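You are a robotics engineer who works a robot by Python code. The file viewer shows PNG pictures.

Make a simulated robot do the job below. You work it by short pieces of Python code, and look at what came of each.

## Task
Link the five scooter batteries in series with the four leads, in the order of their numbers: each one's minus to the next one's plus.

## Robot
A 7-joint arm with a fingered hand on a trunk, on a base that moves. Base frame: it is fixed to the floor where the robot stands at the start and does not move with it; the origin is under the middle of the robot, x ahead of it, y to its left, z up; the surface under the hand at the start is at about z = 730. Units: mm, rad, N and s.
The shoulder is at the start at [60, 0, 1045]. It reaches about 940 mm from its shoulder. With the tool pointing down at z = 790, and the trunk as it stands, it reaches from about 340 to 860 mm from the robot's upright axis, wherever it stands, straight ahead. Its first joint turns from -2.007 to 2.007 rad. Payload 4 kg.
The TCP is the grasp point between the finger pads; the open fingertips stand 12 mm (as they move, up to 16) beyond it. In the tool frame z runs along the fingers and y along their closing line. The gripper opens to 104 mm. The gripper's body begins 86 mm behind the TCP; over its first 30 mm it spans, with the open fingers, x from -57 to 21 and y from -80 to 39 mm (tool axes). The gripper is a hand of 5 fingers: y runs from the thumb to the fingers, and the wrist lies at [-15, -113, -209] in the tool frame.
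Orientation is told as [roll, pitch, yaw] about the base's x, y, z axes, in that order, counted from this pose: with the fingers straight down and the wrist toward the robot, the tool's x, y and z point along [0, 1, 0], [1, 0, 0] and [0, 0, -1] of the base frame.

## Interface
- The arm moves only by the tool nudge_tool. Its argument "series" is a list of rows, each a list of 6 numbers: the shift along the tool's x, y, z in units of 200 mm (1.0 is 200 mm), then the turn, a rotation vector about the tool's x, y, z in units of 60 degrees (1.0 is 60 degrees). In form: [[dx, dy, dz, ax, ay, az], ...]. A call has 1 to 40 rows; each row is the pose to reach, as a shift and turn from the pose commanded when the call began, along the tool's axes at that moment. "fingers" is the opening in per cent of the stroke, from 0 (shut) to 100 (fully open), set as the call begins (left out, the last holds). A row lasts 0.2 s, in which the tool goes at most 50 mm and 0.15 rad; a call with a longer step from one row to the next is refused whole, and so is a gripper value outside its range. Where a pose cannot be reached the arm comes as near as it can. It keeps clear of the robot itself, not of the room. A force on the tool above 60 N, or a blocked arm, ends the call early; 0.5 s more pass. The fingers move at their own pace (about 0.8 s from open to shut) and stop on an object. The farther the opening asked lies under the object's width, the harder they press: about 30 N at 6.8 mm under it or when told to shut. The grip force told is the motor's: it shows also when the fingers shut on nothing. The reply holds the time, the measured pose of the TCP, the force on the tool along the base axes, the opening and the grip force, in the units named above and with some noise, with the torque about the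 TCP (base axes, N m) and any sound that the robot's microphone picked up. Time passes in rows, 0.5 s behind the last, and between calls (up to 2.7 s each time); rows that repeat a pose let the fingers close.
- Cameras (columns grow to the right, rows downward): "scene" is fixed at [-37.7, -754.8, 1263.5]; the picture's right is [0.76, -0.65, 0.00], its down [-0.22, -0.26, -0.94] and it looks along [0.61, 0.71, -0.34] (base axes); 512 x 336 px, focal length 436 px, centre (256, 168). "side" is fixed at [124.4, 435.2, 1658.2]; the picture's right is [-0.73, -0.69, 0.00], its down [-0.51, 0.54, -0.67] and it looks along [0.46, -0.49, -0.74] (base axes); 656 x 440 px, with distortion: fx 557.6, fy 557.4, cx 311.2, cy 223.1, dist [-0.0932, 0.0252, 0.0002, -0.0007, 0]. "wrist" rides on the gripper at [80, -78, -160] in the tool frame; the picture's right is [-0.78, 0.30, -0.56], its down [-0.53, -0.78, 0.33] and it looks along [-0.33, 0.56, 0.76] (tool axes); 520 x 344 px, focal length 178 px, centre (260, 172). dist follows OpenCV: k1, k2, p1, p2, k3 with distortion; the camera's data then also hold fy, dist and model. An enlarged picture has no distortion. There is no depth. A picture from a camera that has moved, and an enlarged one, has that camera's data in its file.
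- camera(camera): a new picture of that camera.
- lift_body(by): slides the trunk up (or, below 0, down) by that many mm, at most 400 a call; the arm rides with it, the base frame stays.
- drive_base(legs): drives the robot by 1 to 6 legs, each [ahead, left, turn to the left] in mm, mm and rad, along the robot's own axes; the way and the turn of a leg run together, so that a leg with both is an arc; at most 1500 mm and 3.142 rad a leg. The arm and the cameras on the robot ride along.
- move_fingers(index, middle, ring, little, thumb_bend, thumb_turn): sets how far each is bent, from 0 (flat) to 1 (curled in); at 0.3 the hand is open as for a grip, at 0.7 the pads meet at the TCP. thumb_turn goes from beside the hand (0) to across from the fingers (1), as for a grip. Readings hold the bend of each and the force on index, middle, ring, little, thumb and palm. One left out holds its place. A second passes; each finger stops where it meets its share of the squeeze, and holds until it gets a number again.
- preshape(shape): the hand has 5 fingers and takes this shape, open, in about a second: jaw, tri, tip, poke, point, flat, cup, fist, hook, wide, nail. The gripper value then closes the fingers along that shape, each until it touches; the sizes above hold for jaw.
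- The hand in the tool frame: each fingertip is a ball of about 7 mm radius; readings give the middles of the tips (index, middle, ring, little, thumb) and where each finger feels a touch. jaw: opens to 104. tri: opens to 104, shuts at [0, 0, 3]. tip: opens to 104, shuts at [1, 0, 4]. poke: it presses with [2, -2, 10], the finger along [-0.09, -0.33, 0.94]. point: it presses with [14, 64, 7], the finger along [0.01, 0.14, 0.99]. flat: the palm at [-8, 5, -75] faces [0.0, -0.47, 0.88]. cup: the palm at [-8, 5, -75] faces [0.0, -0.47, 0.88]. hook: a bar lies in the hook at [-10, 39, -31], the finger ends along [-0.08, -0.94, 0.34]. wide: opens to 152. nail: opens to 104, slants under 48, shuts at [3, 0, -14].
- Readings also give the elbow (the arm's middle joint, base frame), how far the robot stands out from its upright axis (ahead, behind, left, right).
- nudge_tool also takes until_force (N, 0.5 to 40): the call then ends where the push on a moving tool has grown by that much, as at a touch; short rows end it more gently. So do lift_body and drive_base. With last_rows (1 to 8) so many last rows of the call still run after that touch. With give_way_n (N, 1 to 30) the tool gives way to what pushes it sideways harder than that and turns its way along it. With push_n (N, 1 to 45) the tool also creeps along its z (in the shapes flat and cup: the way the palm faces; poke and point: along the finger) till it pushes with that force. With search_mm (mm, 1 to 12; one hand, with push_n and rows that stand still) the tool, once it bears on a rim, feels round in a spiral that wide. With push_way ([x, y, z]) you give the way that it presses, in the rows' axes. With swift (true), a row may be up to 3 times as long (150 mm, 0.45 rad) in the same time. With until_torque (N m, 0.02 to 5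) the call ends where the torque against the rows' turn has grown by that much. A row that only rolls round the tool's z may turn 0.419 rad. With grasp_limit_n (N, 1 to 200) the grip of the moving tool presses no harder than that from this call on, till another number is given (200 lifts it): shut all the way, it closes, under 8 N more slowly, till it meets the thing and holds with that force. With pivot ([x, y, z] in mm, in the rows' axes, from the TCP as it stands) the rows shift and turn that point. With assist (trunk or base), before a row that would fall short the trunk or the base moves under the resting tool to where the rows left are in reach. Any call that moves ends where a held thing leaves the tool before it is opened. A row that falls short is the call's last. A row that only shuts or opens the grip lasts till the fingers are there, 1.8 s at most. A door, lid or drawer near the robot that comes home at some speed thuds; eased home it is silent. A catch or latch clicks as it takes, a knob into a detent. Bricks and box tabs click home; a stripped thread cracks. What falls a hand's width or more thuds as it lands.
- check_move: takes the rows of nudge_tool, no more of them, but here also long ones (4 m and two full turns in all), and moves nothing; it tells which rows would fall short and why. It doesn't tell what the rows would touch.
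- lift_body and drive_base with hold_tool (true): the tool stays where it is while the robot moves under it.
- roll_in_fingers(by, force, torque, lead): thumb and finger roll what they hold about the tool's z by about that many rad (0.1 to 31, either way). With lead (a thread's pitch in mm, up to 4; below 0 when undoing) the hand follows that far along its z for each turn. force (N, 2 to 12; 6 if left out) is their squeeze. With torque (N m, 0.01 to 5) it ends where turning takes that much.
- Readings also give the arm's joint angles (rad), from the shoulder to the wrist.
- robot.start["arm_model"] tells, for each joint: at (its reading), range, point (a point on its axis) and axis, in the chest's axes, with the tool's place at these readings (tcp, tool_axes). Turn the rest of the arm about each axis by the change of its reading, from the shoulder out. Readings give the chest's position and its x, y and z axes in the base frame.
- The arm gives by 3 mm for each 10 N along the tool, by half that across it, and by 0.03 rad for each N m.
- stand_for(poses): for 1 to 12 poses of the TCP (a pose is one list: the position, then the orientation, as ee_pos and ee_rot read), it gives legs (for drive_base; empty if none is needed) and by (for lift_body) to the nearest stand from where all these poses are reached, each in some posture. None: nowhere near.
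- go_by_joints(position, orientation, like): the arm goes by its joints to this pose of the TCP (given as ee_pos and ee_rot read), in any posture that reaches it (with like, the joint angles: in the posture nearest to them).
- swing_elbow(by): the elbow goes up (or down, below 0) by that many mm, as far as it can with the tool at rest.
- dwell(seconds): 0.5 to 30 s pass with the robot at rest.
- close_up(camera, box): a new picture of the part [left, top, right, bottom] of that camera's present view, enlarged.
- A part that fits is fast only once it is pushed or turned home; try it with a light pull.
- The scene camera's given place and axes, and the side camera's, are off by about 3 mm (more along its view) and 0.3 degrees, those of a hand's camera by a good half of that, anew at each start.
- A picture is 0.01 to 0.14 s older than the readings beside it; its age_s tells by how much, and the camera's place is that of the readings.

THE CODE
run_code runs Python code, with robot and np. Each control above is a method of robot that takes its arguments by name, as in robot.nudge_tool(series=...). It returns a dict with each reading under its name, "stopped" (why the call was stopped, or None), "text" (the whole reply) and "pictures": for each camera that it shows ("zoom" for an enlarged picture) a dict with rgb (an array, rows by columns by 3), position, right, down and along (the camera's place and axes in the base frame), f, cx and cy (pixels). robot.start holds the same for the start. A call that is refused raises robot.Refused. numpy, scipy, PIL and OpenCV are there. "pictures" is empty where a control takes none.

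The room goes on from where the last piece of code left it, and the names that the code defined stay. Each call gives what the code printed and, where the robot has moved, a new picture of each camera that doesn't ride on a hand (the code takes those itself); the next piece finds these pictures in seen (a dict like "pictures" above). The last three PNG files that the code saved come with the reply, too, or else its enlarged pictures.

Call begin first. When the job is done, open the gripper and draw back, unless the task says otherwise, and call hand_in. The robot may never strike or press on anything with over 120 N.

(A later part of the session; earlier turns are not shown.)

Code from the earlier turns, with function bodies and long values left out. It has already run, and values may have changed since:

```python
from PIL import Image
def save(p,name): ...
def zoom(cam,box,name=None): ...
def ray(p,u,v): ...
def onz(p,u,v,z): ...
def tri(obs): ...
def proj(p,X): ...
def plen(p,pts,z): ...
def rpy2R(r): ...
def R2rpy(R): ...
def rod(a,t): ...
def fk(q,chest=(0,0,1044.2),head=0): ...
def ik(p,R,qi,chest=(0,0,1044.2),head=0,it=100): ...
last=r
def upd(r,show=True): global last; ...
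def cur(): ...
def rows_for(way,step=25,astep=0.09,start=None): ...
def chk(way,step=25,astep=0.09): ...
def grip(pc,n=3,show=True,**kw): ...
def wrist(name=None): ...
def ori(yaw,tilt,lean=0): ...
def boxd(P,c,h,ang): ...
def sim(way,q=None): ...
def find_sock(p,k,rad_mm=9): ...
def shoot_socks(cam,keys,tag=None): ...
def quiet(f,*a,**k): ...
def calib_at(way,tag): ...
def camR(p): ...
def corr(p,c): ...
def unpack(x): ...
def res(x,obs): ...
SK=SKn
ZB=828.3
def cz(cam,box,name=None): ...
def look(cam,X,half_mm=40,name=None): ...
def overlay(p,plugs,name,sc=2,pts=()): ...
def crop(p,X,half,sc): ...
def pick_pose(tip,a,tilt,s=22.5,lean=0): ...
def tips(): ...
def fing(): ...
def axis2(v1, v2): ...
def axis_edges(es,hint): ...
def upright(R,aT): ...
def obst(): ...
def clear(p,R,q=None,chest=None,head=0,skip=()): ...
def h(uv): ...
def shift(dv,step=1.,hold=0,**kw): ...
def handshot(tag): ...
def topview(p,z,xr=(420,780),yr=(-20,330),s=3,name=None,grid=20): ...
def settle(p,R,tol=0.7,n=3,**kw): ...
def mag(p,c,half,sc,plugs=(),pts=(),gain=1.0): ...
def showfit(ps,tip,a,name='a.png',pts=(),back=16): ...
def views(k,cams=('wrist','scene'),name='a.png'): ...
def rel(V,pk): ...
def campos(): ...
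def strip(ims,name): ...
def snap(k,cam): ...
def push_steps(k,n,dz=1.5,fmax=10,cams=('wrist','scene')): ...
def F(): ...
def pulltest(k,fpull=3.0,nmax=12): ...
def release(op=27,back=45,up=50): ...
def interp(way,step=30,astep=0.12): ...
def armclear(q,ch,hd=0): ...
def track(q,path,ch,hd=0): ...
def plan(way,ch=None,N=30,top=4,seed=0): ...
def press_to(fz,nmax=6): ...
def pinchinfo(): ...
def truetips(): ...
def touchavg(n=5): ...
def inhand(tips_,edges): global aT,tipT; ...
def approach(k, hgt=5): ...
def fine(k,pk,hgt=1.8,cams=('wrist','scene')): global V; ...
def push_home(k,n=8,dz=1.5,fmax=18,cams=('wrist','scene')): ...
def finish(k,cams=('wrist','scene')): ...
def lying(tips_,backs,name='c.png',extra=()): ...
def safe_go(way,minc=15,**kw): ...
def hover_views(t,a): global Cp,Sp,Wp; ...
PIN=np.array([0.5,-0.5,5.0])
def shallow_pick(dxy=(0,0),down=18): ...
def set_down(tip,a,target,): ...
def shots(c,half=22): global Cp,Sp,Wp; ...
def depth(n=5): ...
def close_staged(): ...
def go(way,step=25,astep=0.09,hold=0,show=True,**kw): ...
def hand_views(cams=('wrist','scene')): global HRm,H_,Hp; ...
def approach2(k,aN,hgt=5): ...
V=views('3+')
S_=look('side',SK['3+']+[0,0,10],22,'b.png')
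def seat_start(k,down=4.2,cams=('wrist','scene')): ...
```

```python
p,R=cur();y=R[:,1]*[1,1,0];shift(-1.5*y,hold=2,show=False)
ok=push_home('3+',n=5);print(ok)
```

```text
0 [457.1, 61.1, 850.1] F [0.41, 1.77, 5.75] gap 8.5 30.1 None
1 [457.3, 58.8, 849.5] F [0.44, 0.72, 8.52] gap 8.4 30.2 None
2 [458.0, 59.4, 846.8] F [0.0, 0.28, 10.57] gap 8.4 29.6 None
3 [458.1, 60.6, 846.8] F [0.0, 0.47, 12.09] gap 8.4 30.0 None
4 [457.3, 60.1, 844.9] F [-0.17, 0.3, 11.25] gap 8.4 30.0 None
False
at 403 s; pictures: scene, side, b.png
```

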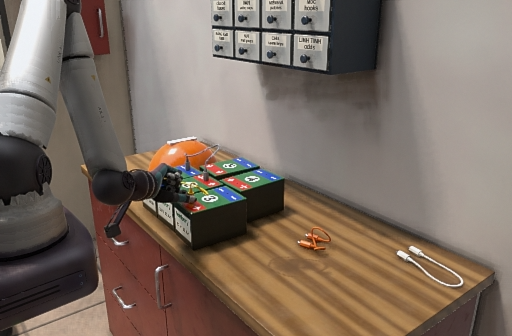

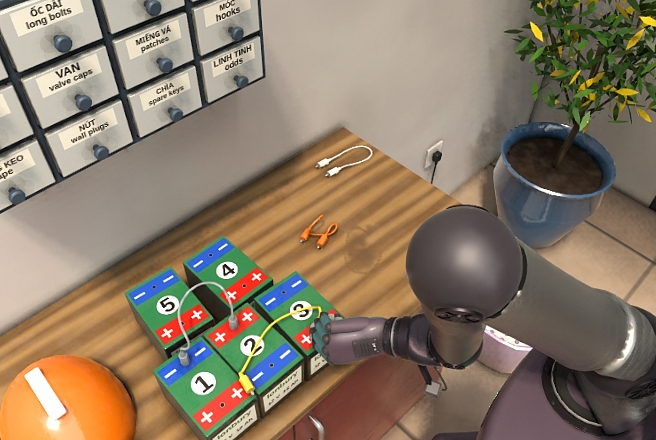

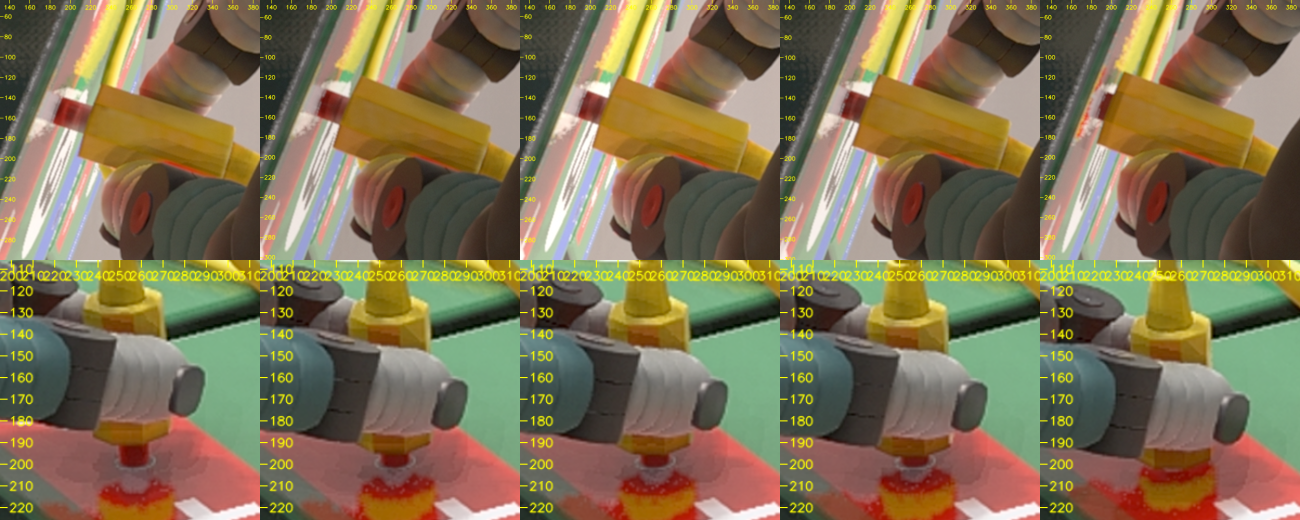

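```python
ok=push_home('3+',n=3);print(ok);pinchinfo()
if ok: finish('3+');pinchinfo()
```

```text
['heard: snap']
0 [457.1, 61.2, 843.5] F [0.02, -0.58, 9.7] gap 8.4 29.9 None
True
gap 8.4 gf 29.9 ff [27.5, 0.1, 0.0, 0.1, 27.9, 0.1] tips [0.9, 11.7, 3.7] [0.8, -9.8, 3.3] touch [[1.1, 9.3, 3.4], None, None, None, [-0.6, -5.8, 2.4]] F [0.02, -0.58, 9.7]
[-0.33, 0.0, 10.38]
[-0.28, -0.88, 13.38]
[0.01, -0.83, 16.4]
pull log [np.float64(16.6), np.float64(11.4), np.float64(6.1), np.float64(-2.1), np.float64(-5.0)] [457.9, 60.0, 845.4]
rest [-0.08 -0.08  2.04]
gap 9.0 gf 30.0 ff [29.0, 0.0, 0.0, 0.0, 29.0, 0.1] tips [1.4, 11.1, 3.1] [0.8, -11.0, 2.8] touch [[1.3, 7.3, 2.9], None, None, None, [0.8, -5.8, 3.0]] F [-0.08, -0.08, 2.04]
at 416 s; pictures: scene, side, b.png, a.png
```

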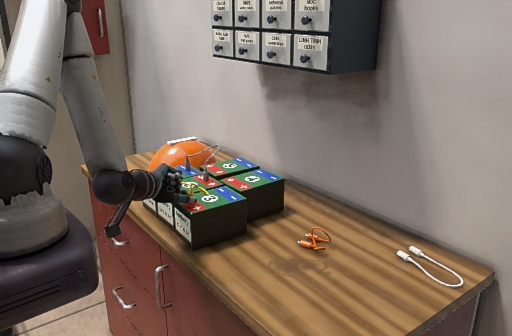

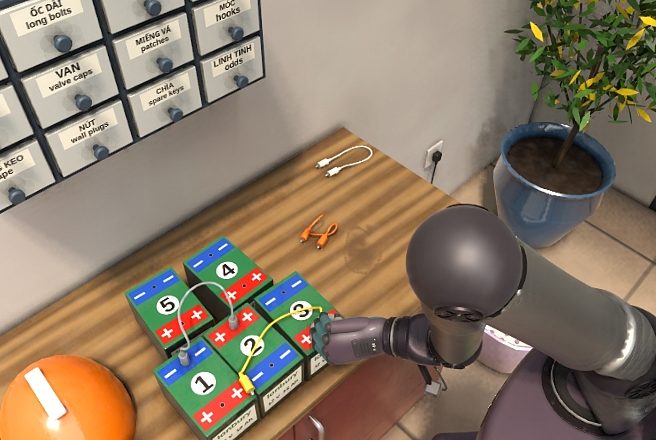

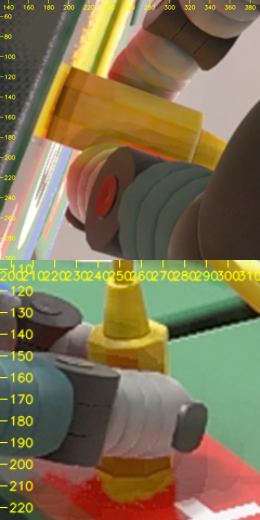

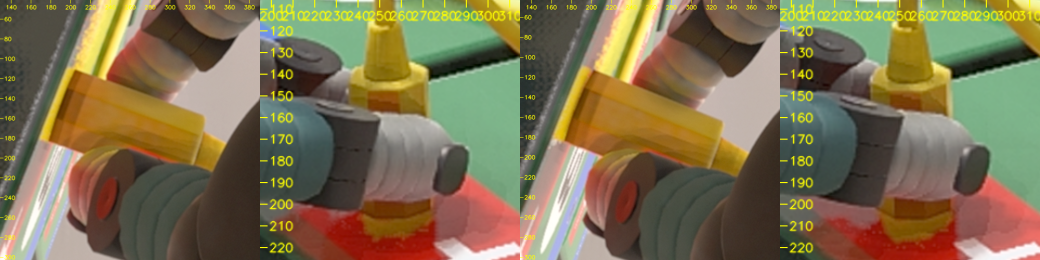

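```python
grip(27,n=4,show=False);p,R=cur()
way=[(p-R[:,2]*20,R),(p-R[:,2]*20+[0,0,40],R),(p+[15,-5,110],ori(85,-35))]
safe_go(way,minc=0,step=8,astep=0.06,until_force=5);PLUGGED=['1-','2+','3+']
safe_go([([490,170,960],ori(85,5))],hold=1);print(last['joint angles'])
Sp=look('side',[475,215,835],40,'a.png');Wp=look('wrist',[475,215,835],40,'b.png');Cp=look('scene',[490,170,850],70,'c.png')
```

```text
sim: clear (18.7, 'bat3') err 0.0001 q [-0.62  0.16 -0.55  2.25 -1.6  -0.61  0.26]
t 423.3 pos [473.3, 53.9, 953.5] rot [-0.616, 0.005, 1.484] F [-0.4, 0.1, 0.1] gap 29.4 gf 0.0 stop None
sim: clear (82.1, 'plug3+') err 0.0001 q [-0.69  0.55 -0.54  1.63 -2.1  -1.15  1.4 ]
t 425.8 pos [489.6, 169.9, 960.5] rot [0.088, -0.003, 1.488] F [-0.3, -0.2, 0.5] gap 29.4 gf 0.1 stop None
[-0.698, 0.541, -0.548, 1.641, -2.096, -1.15, 1.395]
at 426 s; pictures: scene, side, a.png, b.png, c.png
```

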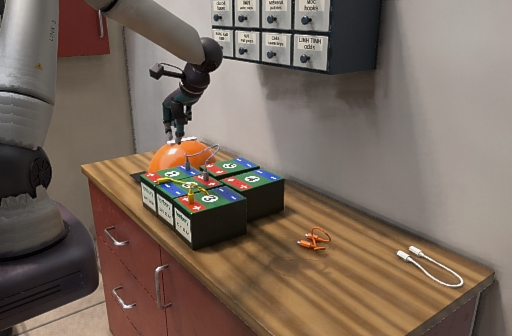

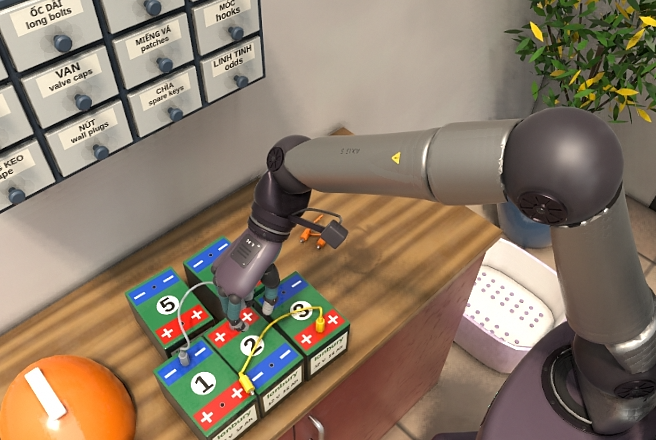

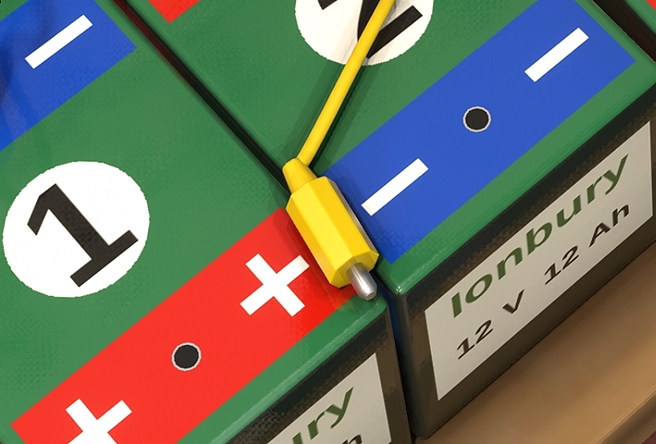

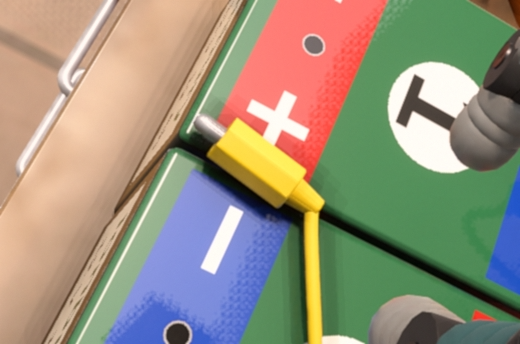

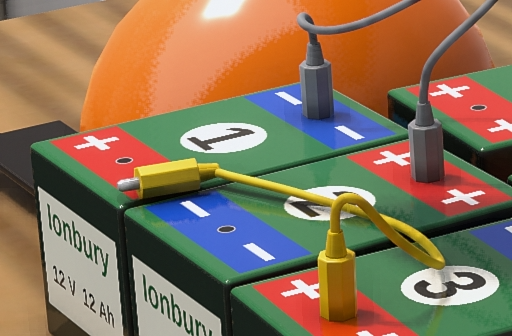

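```python
tb,ab=lying([(Sp,370,296),(Wp,197,120),(Cp,118,185)],[(Sp,293,162),(Wp,321,208)])
pg,Rg,yaw=pick_pose([tb[0],tb[1],ZB+7],ab,20);print(pg,yaw,clear(pg,Rg))
safe_go([(pg+[0,0,50],Rg),(pg+[0,0,15],Rg)],step=12,astep=0.06,hold=2,fingers=22.0)
hover_views(tb,ab);look('scene',[540,200,880],80,'b.png');
```

```text
tip [451.49 222.35 835.48] [0.67, 0.78, 0.35] back [494.86 211.44 837.28] [0.91, 0.91] len 44.8 yaw 75.9 mid [473.29 216.86 836.38]
[475.54 216.81 839.83] 75.87044173610073 (16.6, 'bat1')
sim: clear (24.6, 'plug1-') err 0.0 q [-0.65  0.82 -0.44  1.6  -1.89 -1.12  1.49]
t 429.1 pos [476.2, 219.5, 855.6] rot [0.347, 0.004, 1.322] F [-0.7, 0.1, 0.5] gap 21.3 gf 0.0 stop None
tips mid - plug mid [ 0.77  2.18 14.08] in tool y 2.243411280509938 along -0.7769246670119316
at 429 s; pictures: scene, side, c.png, a.png, b.png
```

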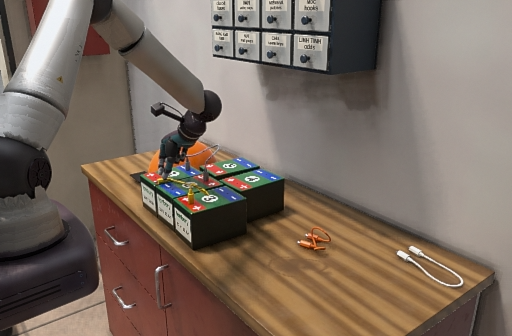

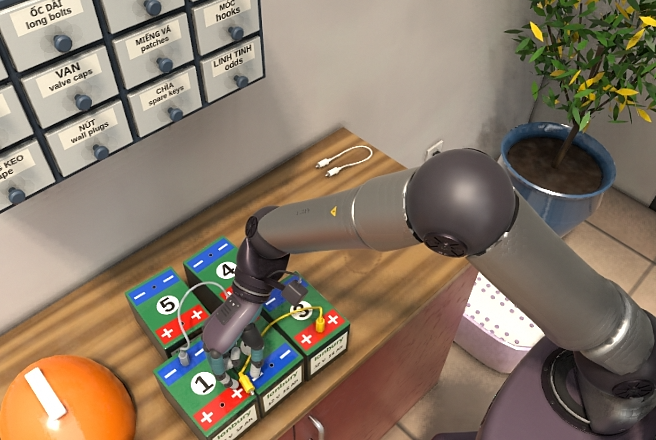

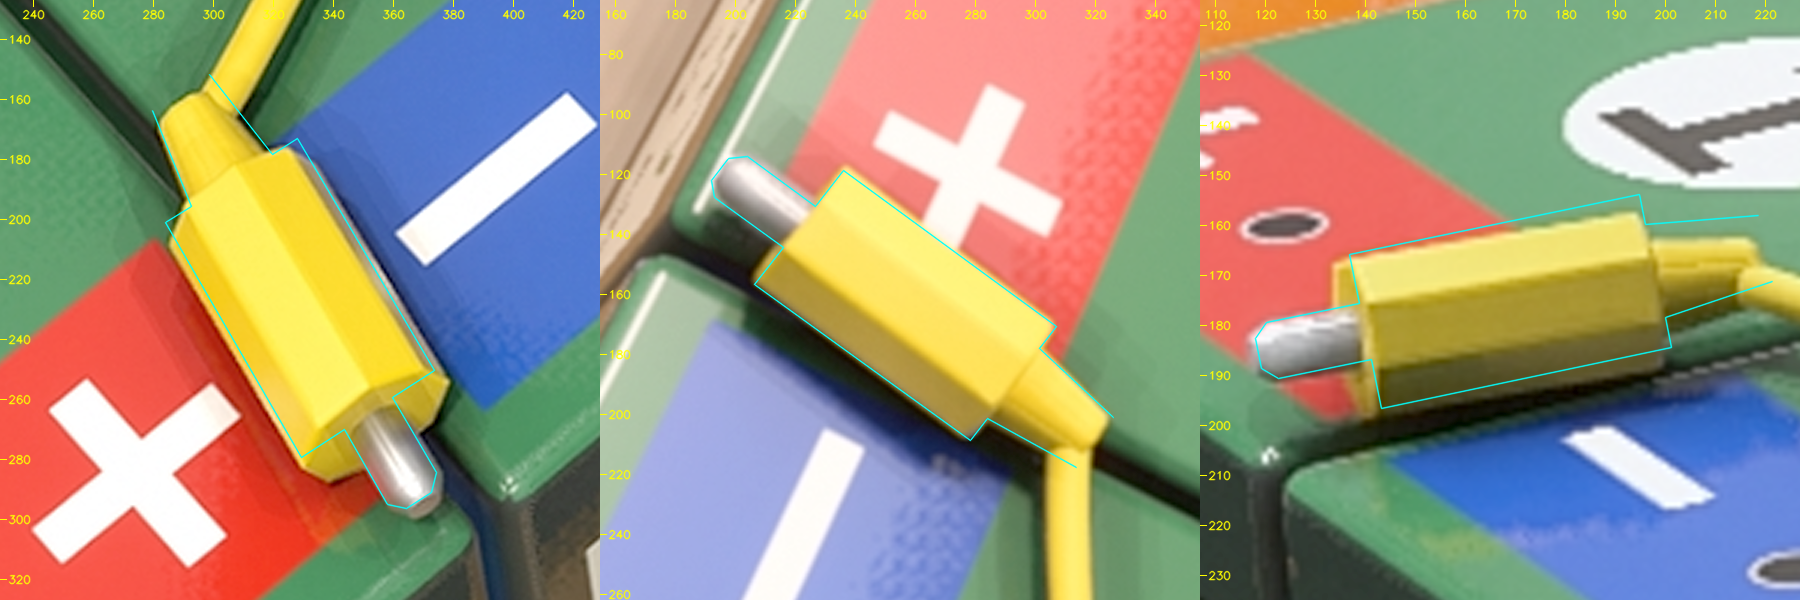

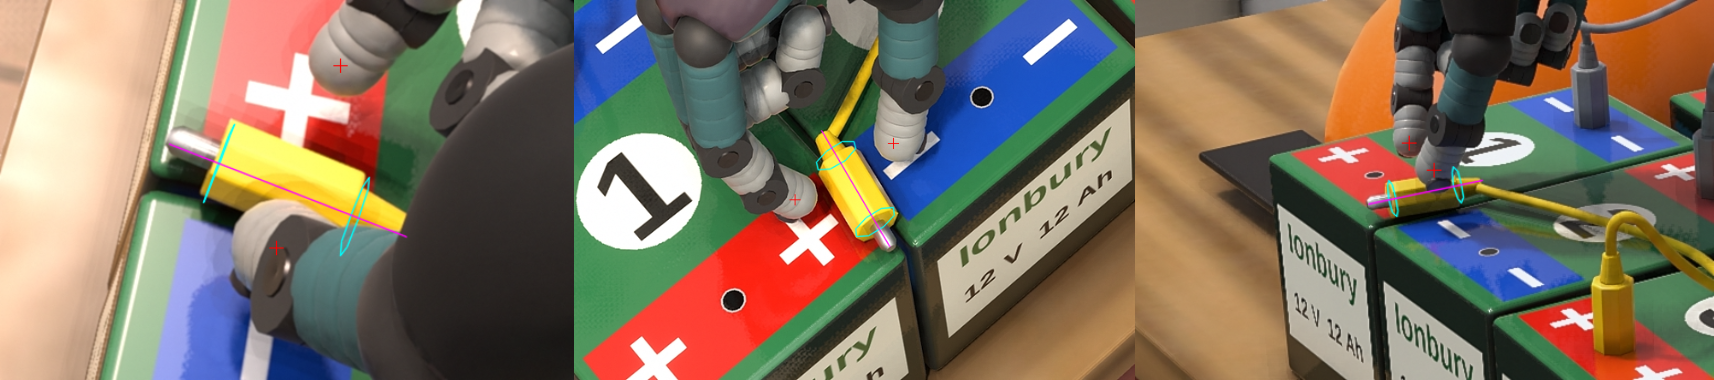

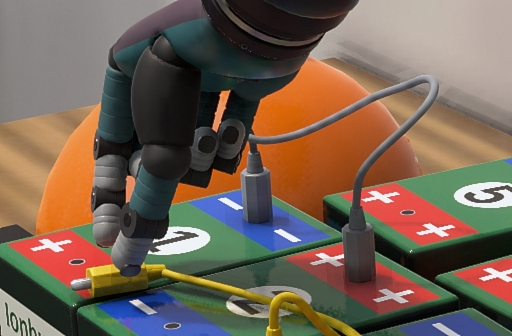

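```python
shallow_pick((-0.8,-1.6))
p,R=cur();Rs=ori(-5,20)
safe_go([(p+[0,0,50],R),([480,150,905],ori(40,20)),([520,95,890],Rs),([562,100,865],Rs),([566,102,852],Rs)],step=10,astep=0.06,hold=2);pinchinfo();print(last['joint angles'])
Wp=look('wrist',[565,104,845],30,'a.png');Sp=look('side',[565,104,845],30,'b.png');Cp=look('scene',[540,70,840],70,'c.png')
```

```text
t 431.8 pos [475.2, 217.7, 841.4] rot [0.347, 0.004, 1.322] F [-0.1, 0.5, 0.5] gap 22.4 gf 0.0 stop stopped in row 10: the force on the tool changed by as much as was asked; the commanded pose now lies on the row's line, as far along as the tool got
press [0.61 0.08 2.93] [474.7, 218.1, 839.8] [0.0, 0.1, 0.1, 0.0, 2.6, 0.0] [None, None, None, None, [-5.7, -21.2, 11.2]]
gap 8.5 gf 13.9 ff [14.3, 0.0, 0.1, 0.0, 15.1, 0.0] tips [1.3, 10.1, 4.0] [0.7, -12.5, 2.8] touch [[-0.5, 5.7, 4.3], None, None, None, [0.1, -7.3, 4.2]] F [-0.01, -0.77, 3.03]
gap 9.8 gf 6.1 ff [6.3, 0.0, 0.0, 0.0, 6.3, 0.0] tips [1.0, 11.2, 4.3] [0.4, -14.1, 2.8] touch [[1.1, 6.0, 4.4], None, None, None, [0.6, -7.9, 3.4]] F [-0.27, -0.47, -0.22]
sim: clear (28.8, 'bat3') err 0.0001 q [-0.77  0.68 -0.62  1.97 -1.08 -0.36  1.8 ]
t 447.0 pos [563.7, 101.4, 852.8] rot [0.352, 0.004, -0.09] F [0.4, -0.5, 0.3] gap 7.0 gf 5.8 stop None
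gap 7.0 gf 5.8 ff [6.6, 0.1, 0.0, 0.1, 6.4, 0.0] tips [1.0, 11.2, 4.3] [0.1, -12.2, 2.4] touch [[1.4, 6.5, 5.3], None, None, None, [0.1, -8.3, 3.9]] F [0.56, -0.1, -0.26]
[-0.764, 0.672, -0.602, 1.969, -1.08, -0.36, 1.798]
at 447 s; pictures: scene, side, a.png, b.png, c.png
```

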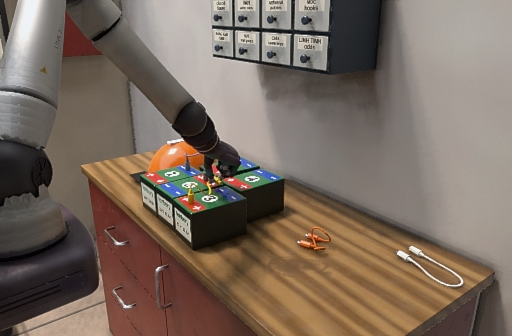

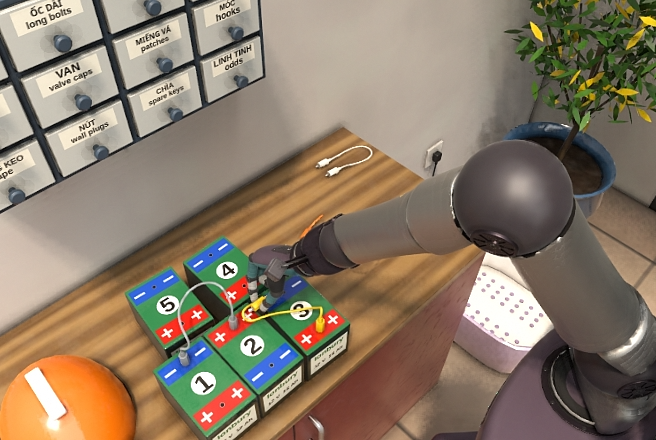

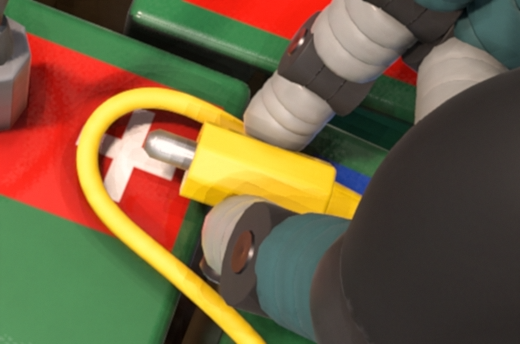

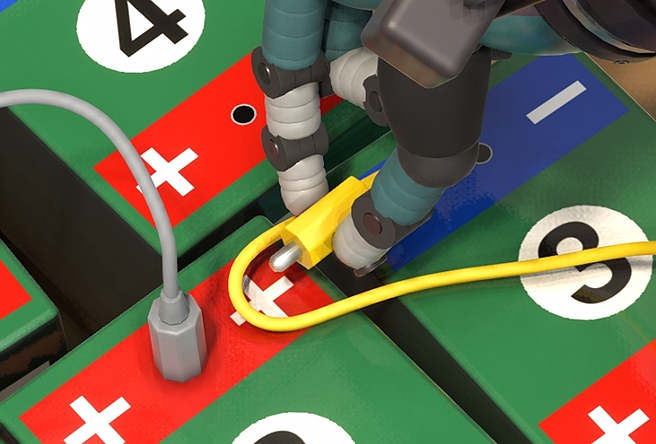

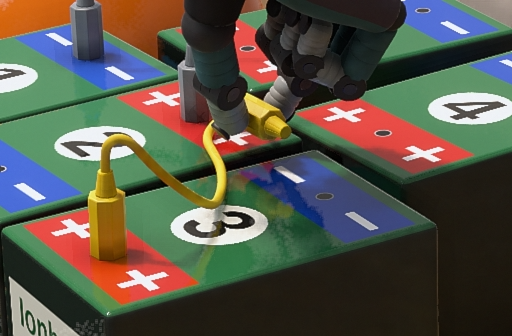

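```python
safe_go([([575,60,872],Rs),([615,-60,872],Rs)],step=7,hold=1)
look('scene',[560,20,840],80,'c.png')
safe_go([([605,30,865],Rs),([585,90,858],Rs),([568,102,852],Rs)],step=6,hold=2);pinchinfo()
Wp=look('wrist',[565,104,845],30,'a.png');Sp=look('side',[560,80,845],50,'b.png')
```

```text
sim: clear (39.3, 'bat3') err 0.0 q [-0.37  0.72 -0.66  1.83 -1.44 -0.64  1.88]
t 452.7 pos [616.0, -60.8, 870.5] rot [0.352, 0.004, -0.09] F [-0.8, -0.3, 0.1] gap 6.9 gf 6.6 stop None
sim: clear (28.8, 'bat3') err 0.0 q [-0.76  0.69 -0.6   1.95 -1.08 -0.35  1.8 ]
t 459.4 pos [567.1, 103.5, 851.1] rot [0.347, -0.002, -0.089] F [-0.8, 0.1, -0.9] gap 6.9 gf 6.5 stop None
gap 6.9 gf 6.5 ff [6.4, 0.0, 0.1, 0.0, 6.4, 0.1] tips [1.0, 11.2, 4.3] [0.1, -12.2, 2.4] touch [[1.4, 6.9, 5.7], None, None, None, [-0.1, -7.8, 3.9]] F [0.15, -0.09, -0.17]
at 459 s; pictures: scene, side, c.png, a.png, b.png
```

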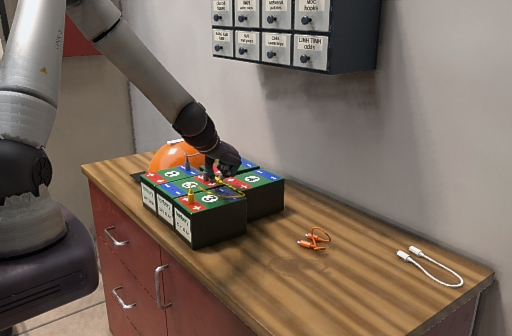

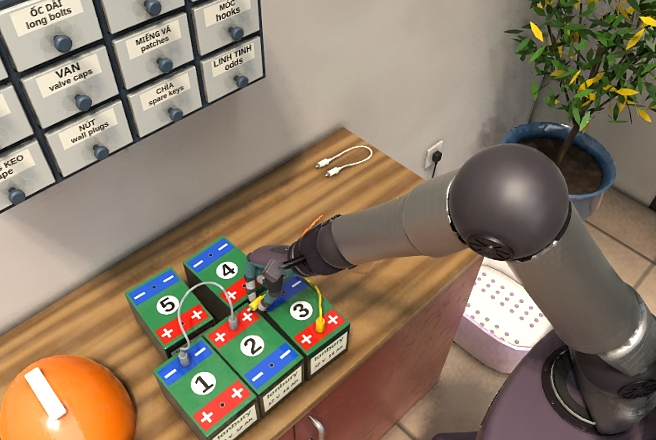

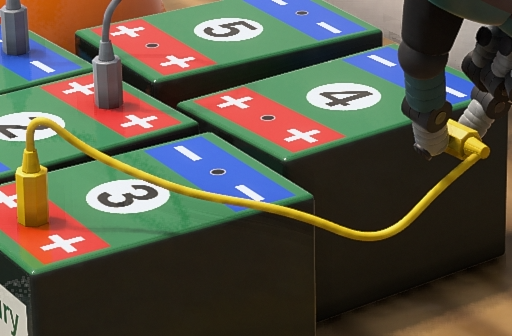

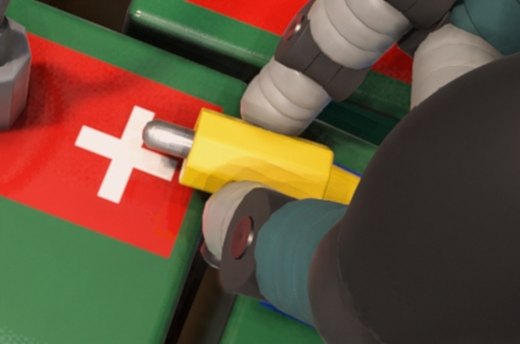

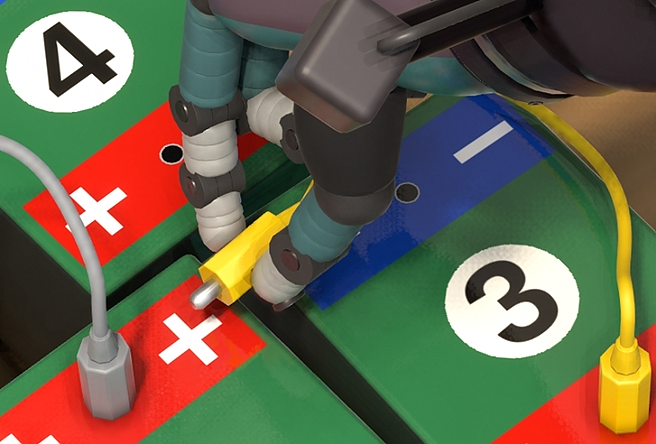

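```python
tip,e=tri([(Wp,143,131),(Sp,193,302)]);print(tip,e)
set_down(tip,np.array([np.sin(np.radians(5)),np.cos(np.radians(5)),0]),(569,103.8))
grip(18,n=4,grasp_limit_n=200,show=False)
def retilt(tilt_to,yaw):
    p,R=cur();c=p+R@PIN;R2=ori(yaw,tilt_to);go([(c-R2@PIN,R2)],step=2,astep=0.04,hold=1,until_force=3)
retilt(35,-5);print(truetips());pinchinfo();shots([568,104,835])
```

```text
[565.39 127.51 847.93] [0.74, 0.74]
mid [563.42 105.09 847.93]
t 462.2 pos [572.8, 101.7, 841.1] rot [0.347, -0.002, -0.089] F [0.1, -0.4, 0.0] gap 6.9 gf 6.4 stop stopped in row 4: the force on the tool changed by as much as was asked; the commanded pose now lies on the row's line, as far along as the tool got
gap 6.9 gf 6.4 ff [6.7, 0.0, 0.0, 0.0, 6.6, 0.1] tips [1.0, 11.2, 4.3] [1.3, -12.7, 2.2] touch [[0.9, 6.9, 4.4], None, None, None, [1.1, -7.7, 3.5]] F None
t 466.3 pos [574.1, 100.8, 840.4] rot [0.614, -0.005, -0.082] F [0.7, -0.1, 0.6] gap 18.4 gf 0.1 stop None
[array([590.59, 103.43, 836.06]), array([558.27, 105.75, 836.03])]
gap 18.4 gf 0.1 ff [0.0, 0.0, 0.1, 0.0, 0.0, 0.0] tips [0.7, 17.0, 4.1] [0.5, -17.0, 3.8] touch None F None
at 466 s; pictures: scene, side, a.png, b.png, c.png
```

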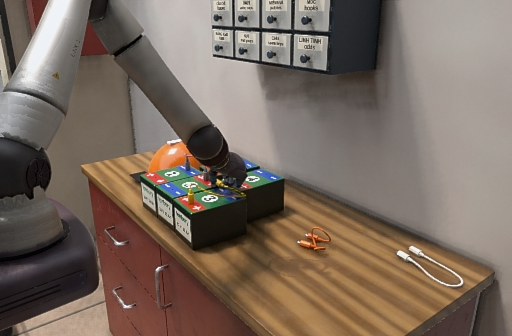

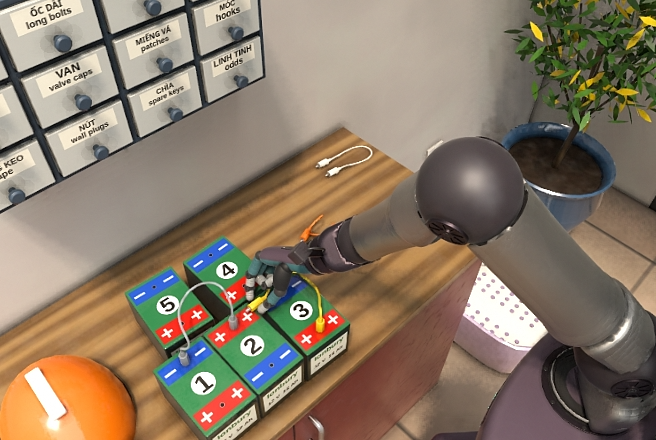

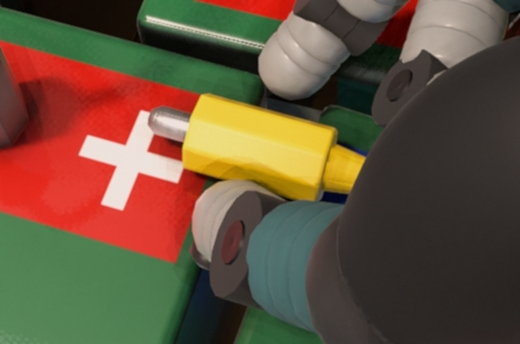

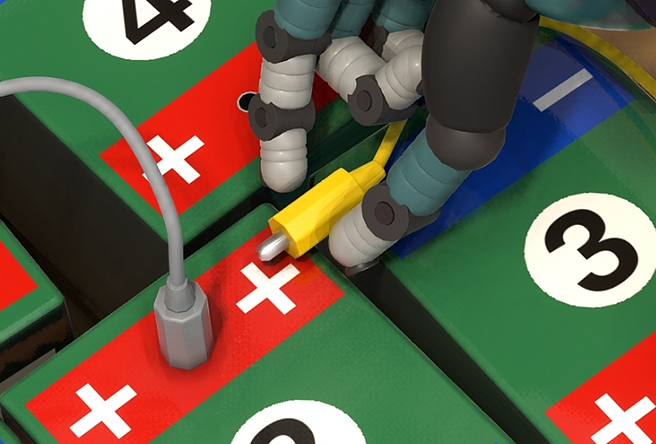

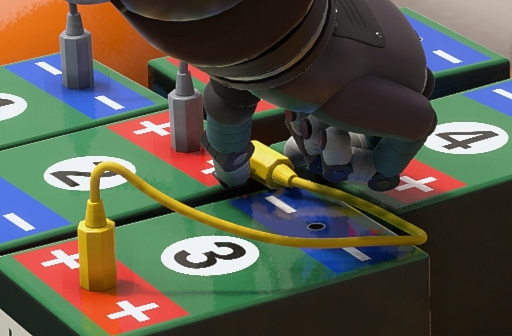

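```python
shift([-2,-1.0,-3.7],step=1,hold=2,until_force=3);pinchinfo();print(truetips())
def close_carry():
    for pc in (14,10): grip(pc,n=4,show=False)
    grip(0,n=4,grasp_limit_n=14,show=False);pinchinfo()
close_carry()
shift([0,0,8],step=1.5,hold=2,show=False);depth()
p,R=cur();Wp=look('wrist',p,22,'a.png');Sp=look('side',p,22,'b.png')
```

```text
t 467.9 pos [570.8, 99.6, 836.8] rot [0.614, -0.005, -0.082] F [-0.2, 0.7, 0.0] gap 21.1 gf 0.0 stop None
gap 21.1 gf 0.0 ff [0.1, 0.0, 0.1, 0.0, 0.5, 0.0] tips [0.7, 17.0, 4.1] [0.8, -16.8, 2.2] touch [None, None, None, None, [-5.6, -16.9, 6.0]] F [-0.13, -0.04, 0.76]
[array([587.29, 102.23, 832.46]), array([555.11, 103.86, 833.91])]
gap 13.4 gf 13.7 ff [12.1, 0.0, 0.1, 0.1, 12.0, 0.0] tips [1.7, 12.2, 2.6] [1.6, -11.5, 1.7] touch [[1.9, 7.7, 3.1], None, None, None, [1.3, -7.6, 3.4]] F [0.12, 0.04, 0.13]
touch [[1.1, 7.7, 2.9], [0.1, -7.1, 1.7]] u 1.55 gap 14.2 gf 13.3 F [-0.25, 0.2, -0.58]
at 476 s; pictures: scene, side, a.png, b.png
```

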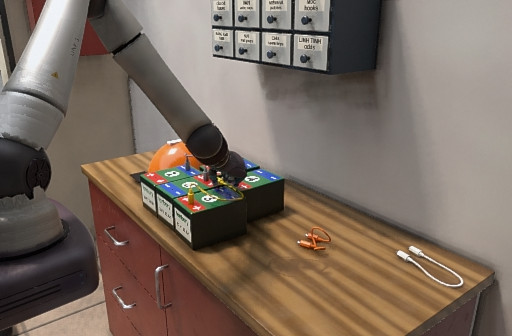

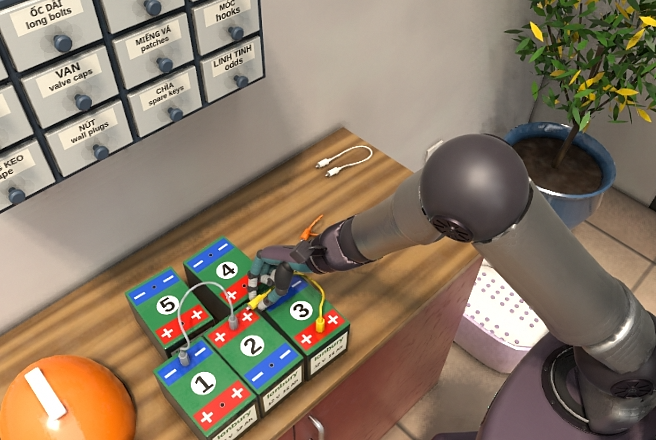

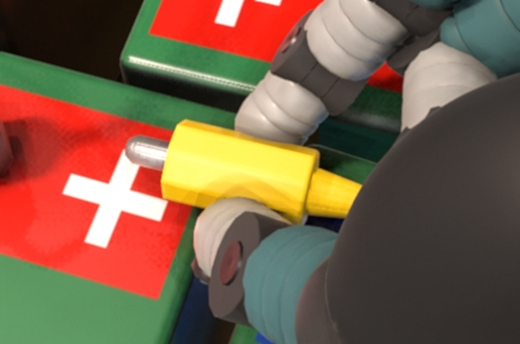

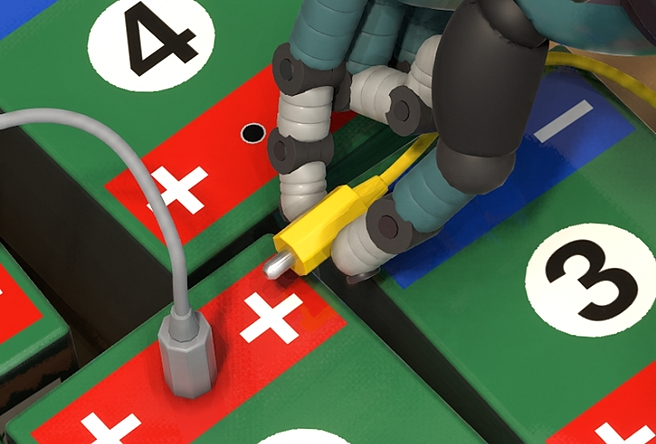

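```python
p,R=cur();Ri=ori(22,-55)
w1=[(p+[0,-5,35],R),([500,110,910],ori(0,5)),([410,140,900],ori(5,-30)),([330,190,880],ori(10,-55))]
w2=[([400,180,880],ori(15,-55)),(SK['2-']+[0,3,47],Ri)]
o=plan([cur()]+w1+w2+[(SK['2-']+[0,3,17],Ri)],N=0)
```

```text
current posture False 14 / 25 margin 0 clear 133 jump 0.48 [-1.92  1.45 -1.63  2.01 -2.13 -0.86  2.97]
at 476 s; pictures: none, as the robot has not moved
```

```python
full=[cur()]+w1+w2+[(SK['2-']+[0,3,17],Ri)]
for ch in ([11,-79,1045],[-40,40,1045],[-60,120,1045]):
    print(ch);o=plan(full,ch=ch,N=16,top=2)
print(last['joint angles'],last['elbow'])
```

```text
[11, -79, 1045]
current posture False 14 / 25 margin 0 clear 133 jump 0.48 [-1.92  1.45 -1.63  2.01 -2.12 -0.86  2.97]
5 margin 0.4 clear 133 jump 0.2 [-0.06  0.68  0.11  1.98 -0.72 -0.42  1.2 ] [-1.36  0.89 -0.47  1.81 -1.16  0.82  1.3 ]
13 margin 0.35 clear 133 jump 0.34 [ 0.65  1.04  1.02  1.98 -2.51  0.37  2.48] [-0.66  0.88  0.42  1.81 -1.64  1.35  1.41]
[-40, 40, 1045]
current posture False 17 / 25 margin 0 clear 133 jump 0.17 [-1.92  1.48 -1.48  2.16 -2.35 -0.63  2.97]
5 margin 0.48 clear 133 jump 0.16 [ 0.76  0.97  0.83  1.8  -1.05 -0.03  0.94] [-0.38  0.79  0.37  2.   -1.89  1.19  1.47]
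12 margin 0.48 clear 133 jump 0.28 [ 0.77  0.98  0.85  1.8  -0.74 -0.02  0.62] [-0.86  0.76 -0.2   2.   -1.73  0.86  1.57]
[-60, 120, 1045]
current posture False 18 / 25 margin 0 clear 133 jump 0.21 [-1.92  1.54 -1.43  2.3  -2.19 -0.47  2.76]
12 margin 0.35 clear 133 jump 0.17 [ 1.04  1.24  1.12  1.66 -0.97  0.27  0.53] [-0.05  0.79  0.48  2.1  -2.13  1.17  1.47]
5 margin 0.35 clear 133 jump 0.18 [ 1.03  1.22  1.1   1.66 -0.91  0.25  0.48] [-0.13  0.77  0.39  2.1  -2.11  1.13  1.51]
[-0.623, 0.766, -0.578, 1.99, -0.901, -0.71, 1.696] [267.7, 62.2, 1294.9]
at 476 s; pictures: none, as the robot has not moved
```

```python
safe_go(w1[:1],step=6)
r=upd(robot.swing_elbow(by=100));print(r['joint angles'],r['elbow']);pinchinfo()
o=plan([cur()]+w1[1:]+w2+[(SK['2-']+[0,3,17],Ri)],N=0)
```

```text
sim: clear (38.0, 'bat4') err 0.0001 q [-0.62  0.67 -0.59  1.99 -1.03 -0.65  1.79]
t 477.9 pos [570.8, 95.1, 879.7] rot [0.614, -0.005, -0.082] F [0.5, -0.1, -0.1] gap 14.2 gf 13.8 stop None
t 479.1 pos [570.6, 95.4, 880.0] rot [0.614, -0.005, -0.082] F [0.0, 0.9, -1.1] gap 14.2 gf 13.6 stop None
[-0.344, 0.59, -0.25, 2.0, -0.998, -0.504, 1.614] [251.5, -16.2, 1334.2]
gap 14.2 gf 13.6 ff [11.9, 0.0, 0.1, 0.1, 11.8, 0.0] tips [1.7, 12.2, 2.6] [1.7, -12.5, 1.8] touch [[1.2, 6.8, 2.9], None, None, None, [1.4, -6.9, 1.3]] F None
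current posture True 23 / 23 margin 0.51 clear 161 jump 0.21 [-0.87  0.82  0.14  1.82 -1.51  1.18  1.4 ]
0 margin 0.51 clear 161 jump 0.21 [-0.35  0.59 -0.25  2.   -1.   -0.5   1.62] [-0.87  0.82  0.14  1.82 -1.51  1.18  1.4 ]
at 479 s; pictures: scene, side
```

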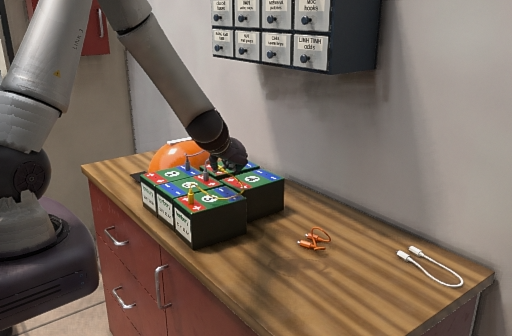

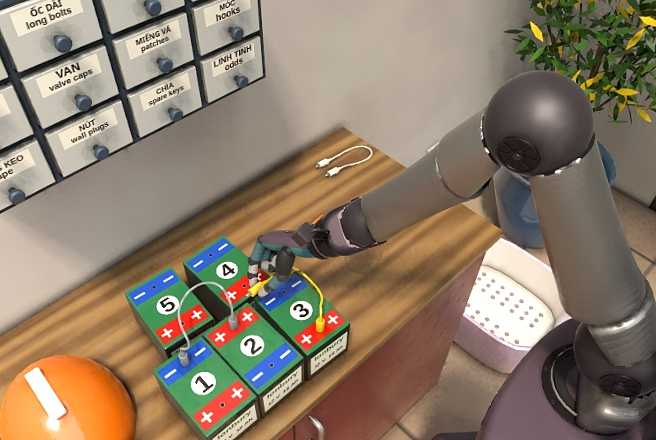

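```python
safe_go(w1[1:],step=10,astep=0.06,until_force=4);pinchinfo()
look('scene',[420,130,850],90,'c.png')
if not last['stopped']:
    safe_go(w2,step=8,hold=2,until_force=4);pinchinfo();print(last['joint angles'])
    tipT=np.array([20.5,-1,16.]);aT=np.array([0.82,0,0.57])
    Wh,Ch=hand_views();look('side',[450,130,850],80,'b.png')
```

```text
sim: clear (51.0, 'plug2+') err 0.0001 q [-1.07  0.75  0.28  1.82 -1.14  1.5   1.49]
t 490.7 pos [331.7, 189.6, 879.8] rot [-0.963, -0.001, 0.172] F [0.2, 0.5, 0.4] gap 14.1 gf 13.5 stop None
gap 14.1 gf 13.5 ff [11.7, 0.0, 0.1, 0.0, 11.5, 0.1] tips [0.7, 10.7, 3.0] [1.7, -12.5, 1.8] touch [[1.5, 6.8, 3.1], None, None, None, [-0.1, -6.0, 2.4]] F None
sim: clear (43.1, 'bat2') err 0.0 q [-0.82  0.75  0.21  1.83 -1.51  1.21  1.34]
t 497.3 pos [469.3, 167.5, 875.1] rot [-0.958, 0.001, 0.389] F [-0.1, 0.4, 0.2] gap 14.1 gf 13.5 stop None
gap 14.1 gf 13.5 ff [11.6, 0.0, 0.0, 0.0, 11.6, 0.0] tips [0.7, 10.7, 3.0] [-0.2, -12.6, 1.3] touch [[1.0, 7.4, 3.7], None, None, None, [-0.1, -7.0, 1.4]] F [0.01, 0.39, -0.29]
[-0.819, 0.744, 0.216, 1.84, -1.503, 1.215, 1.342]
at 497 s; pictures: scene, side, c.png, a.png, b.png
```

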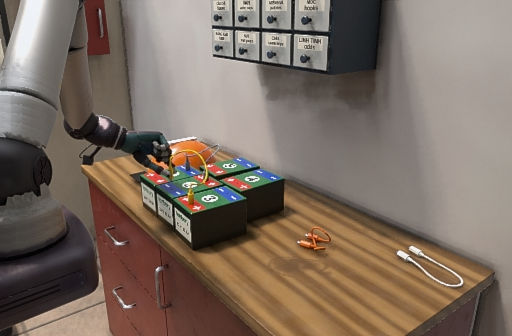

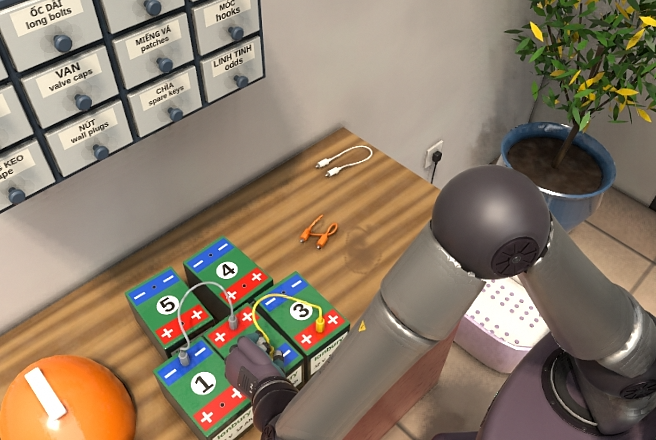

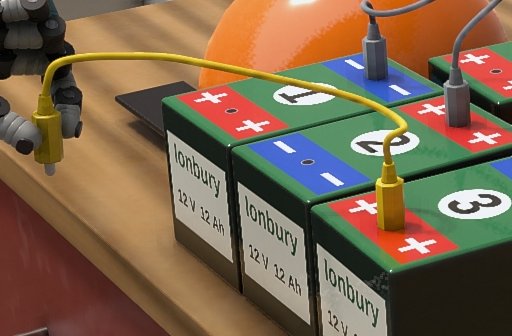

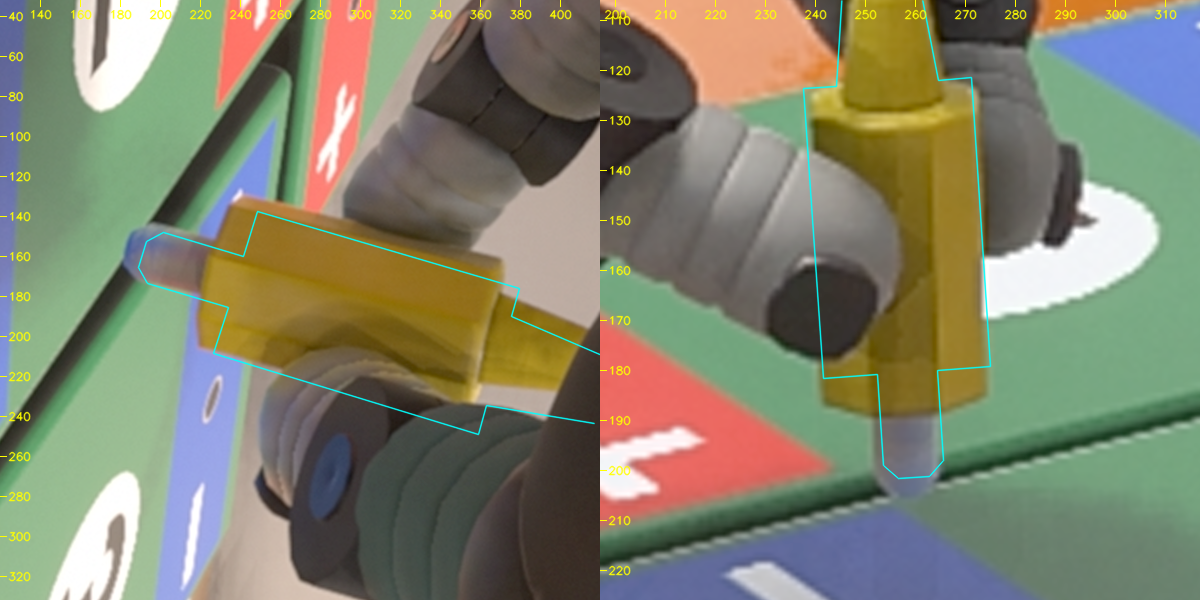

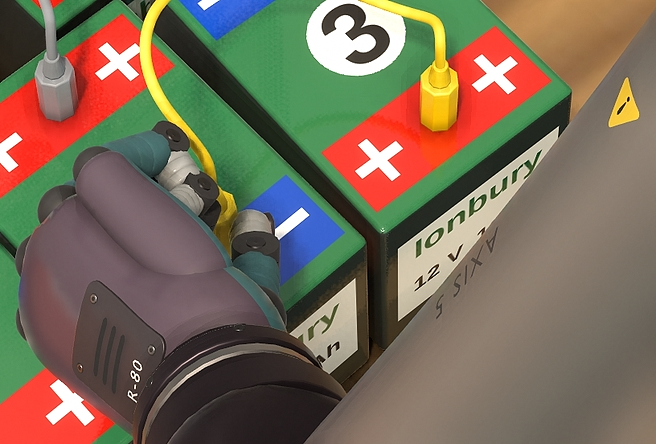

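```python
tip,a=inhand([(Wh,182,155),(Ch,258,205)],[(Wh,(238,130),(371,161)),(Ch,(258,205),(255.7,126))])
approach('2-');V=views('2-');pinchinfo()
```

```text
axis [-0.06 -0.02 -1.  ] sv [1.1  0.89]
tip [468.34 166.69 847.41] [0.04, 0.04] tipT [22.44 -1.17 16.24] aT [ 0.82 -0.06  0.57]
clear (15.1, 'bat2')
t 498.7 pos [470.5, 165.3, 860.6] rot [-0.966, -0.055, 0.387] F [0.4, 0.5, -0.1] gap 14.1 gf 14.0 stop None
wrist tip [212.51 158.27] sock [188.18 154.84] None
scene tip [259.14 188.01] sock [258.75 198.25] [259.14 198.52]
tip-sock [0.57 0.05 4.58] axis [-0. -0. -1.]
gap 14.1 gf 14.0 ff [11.7, 0.1, 0.0, 0.0, 11.7, 0.0] tips [0.7, 10.7, 3.0] [-0.2, -12.6, 1.3] touch [[1.6, 7.0, 3.1], None, None, None, [-0.7, -7.3, 2.7]] F [0.15, 0.37, -0.72]
at 499 s; pictures: scene, side, c.png, a.png
```

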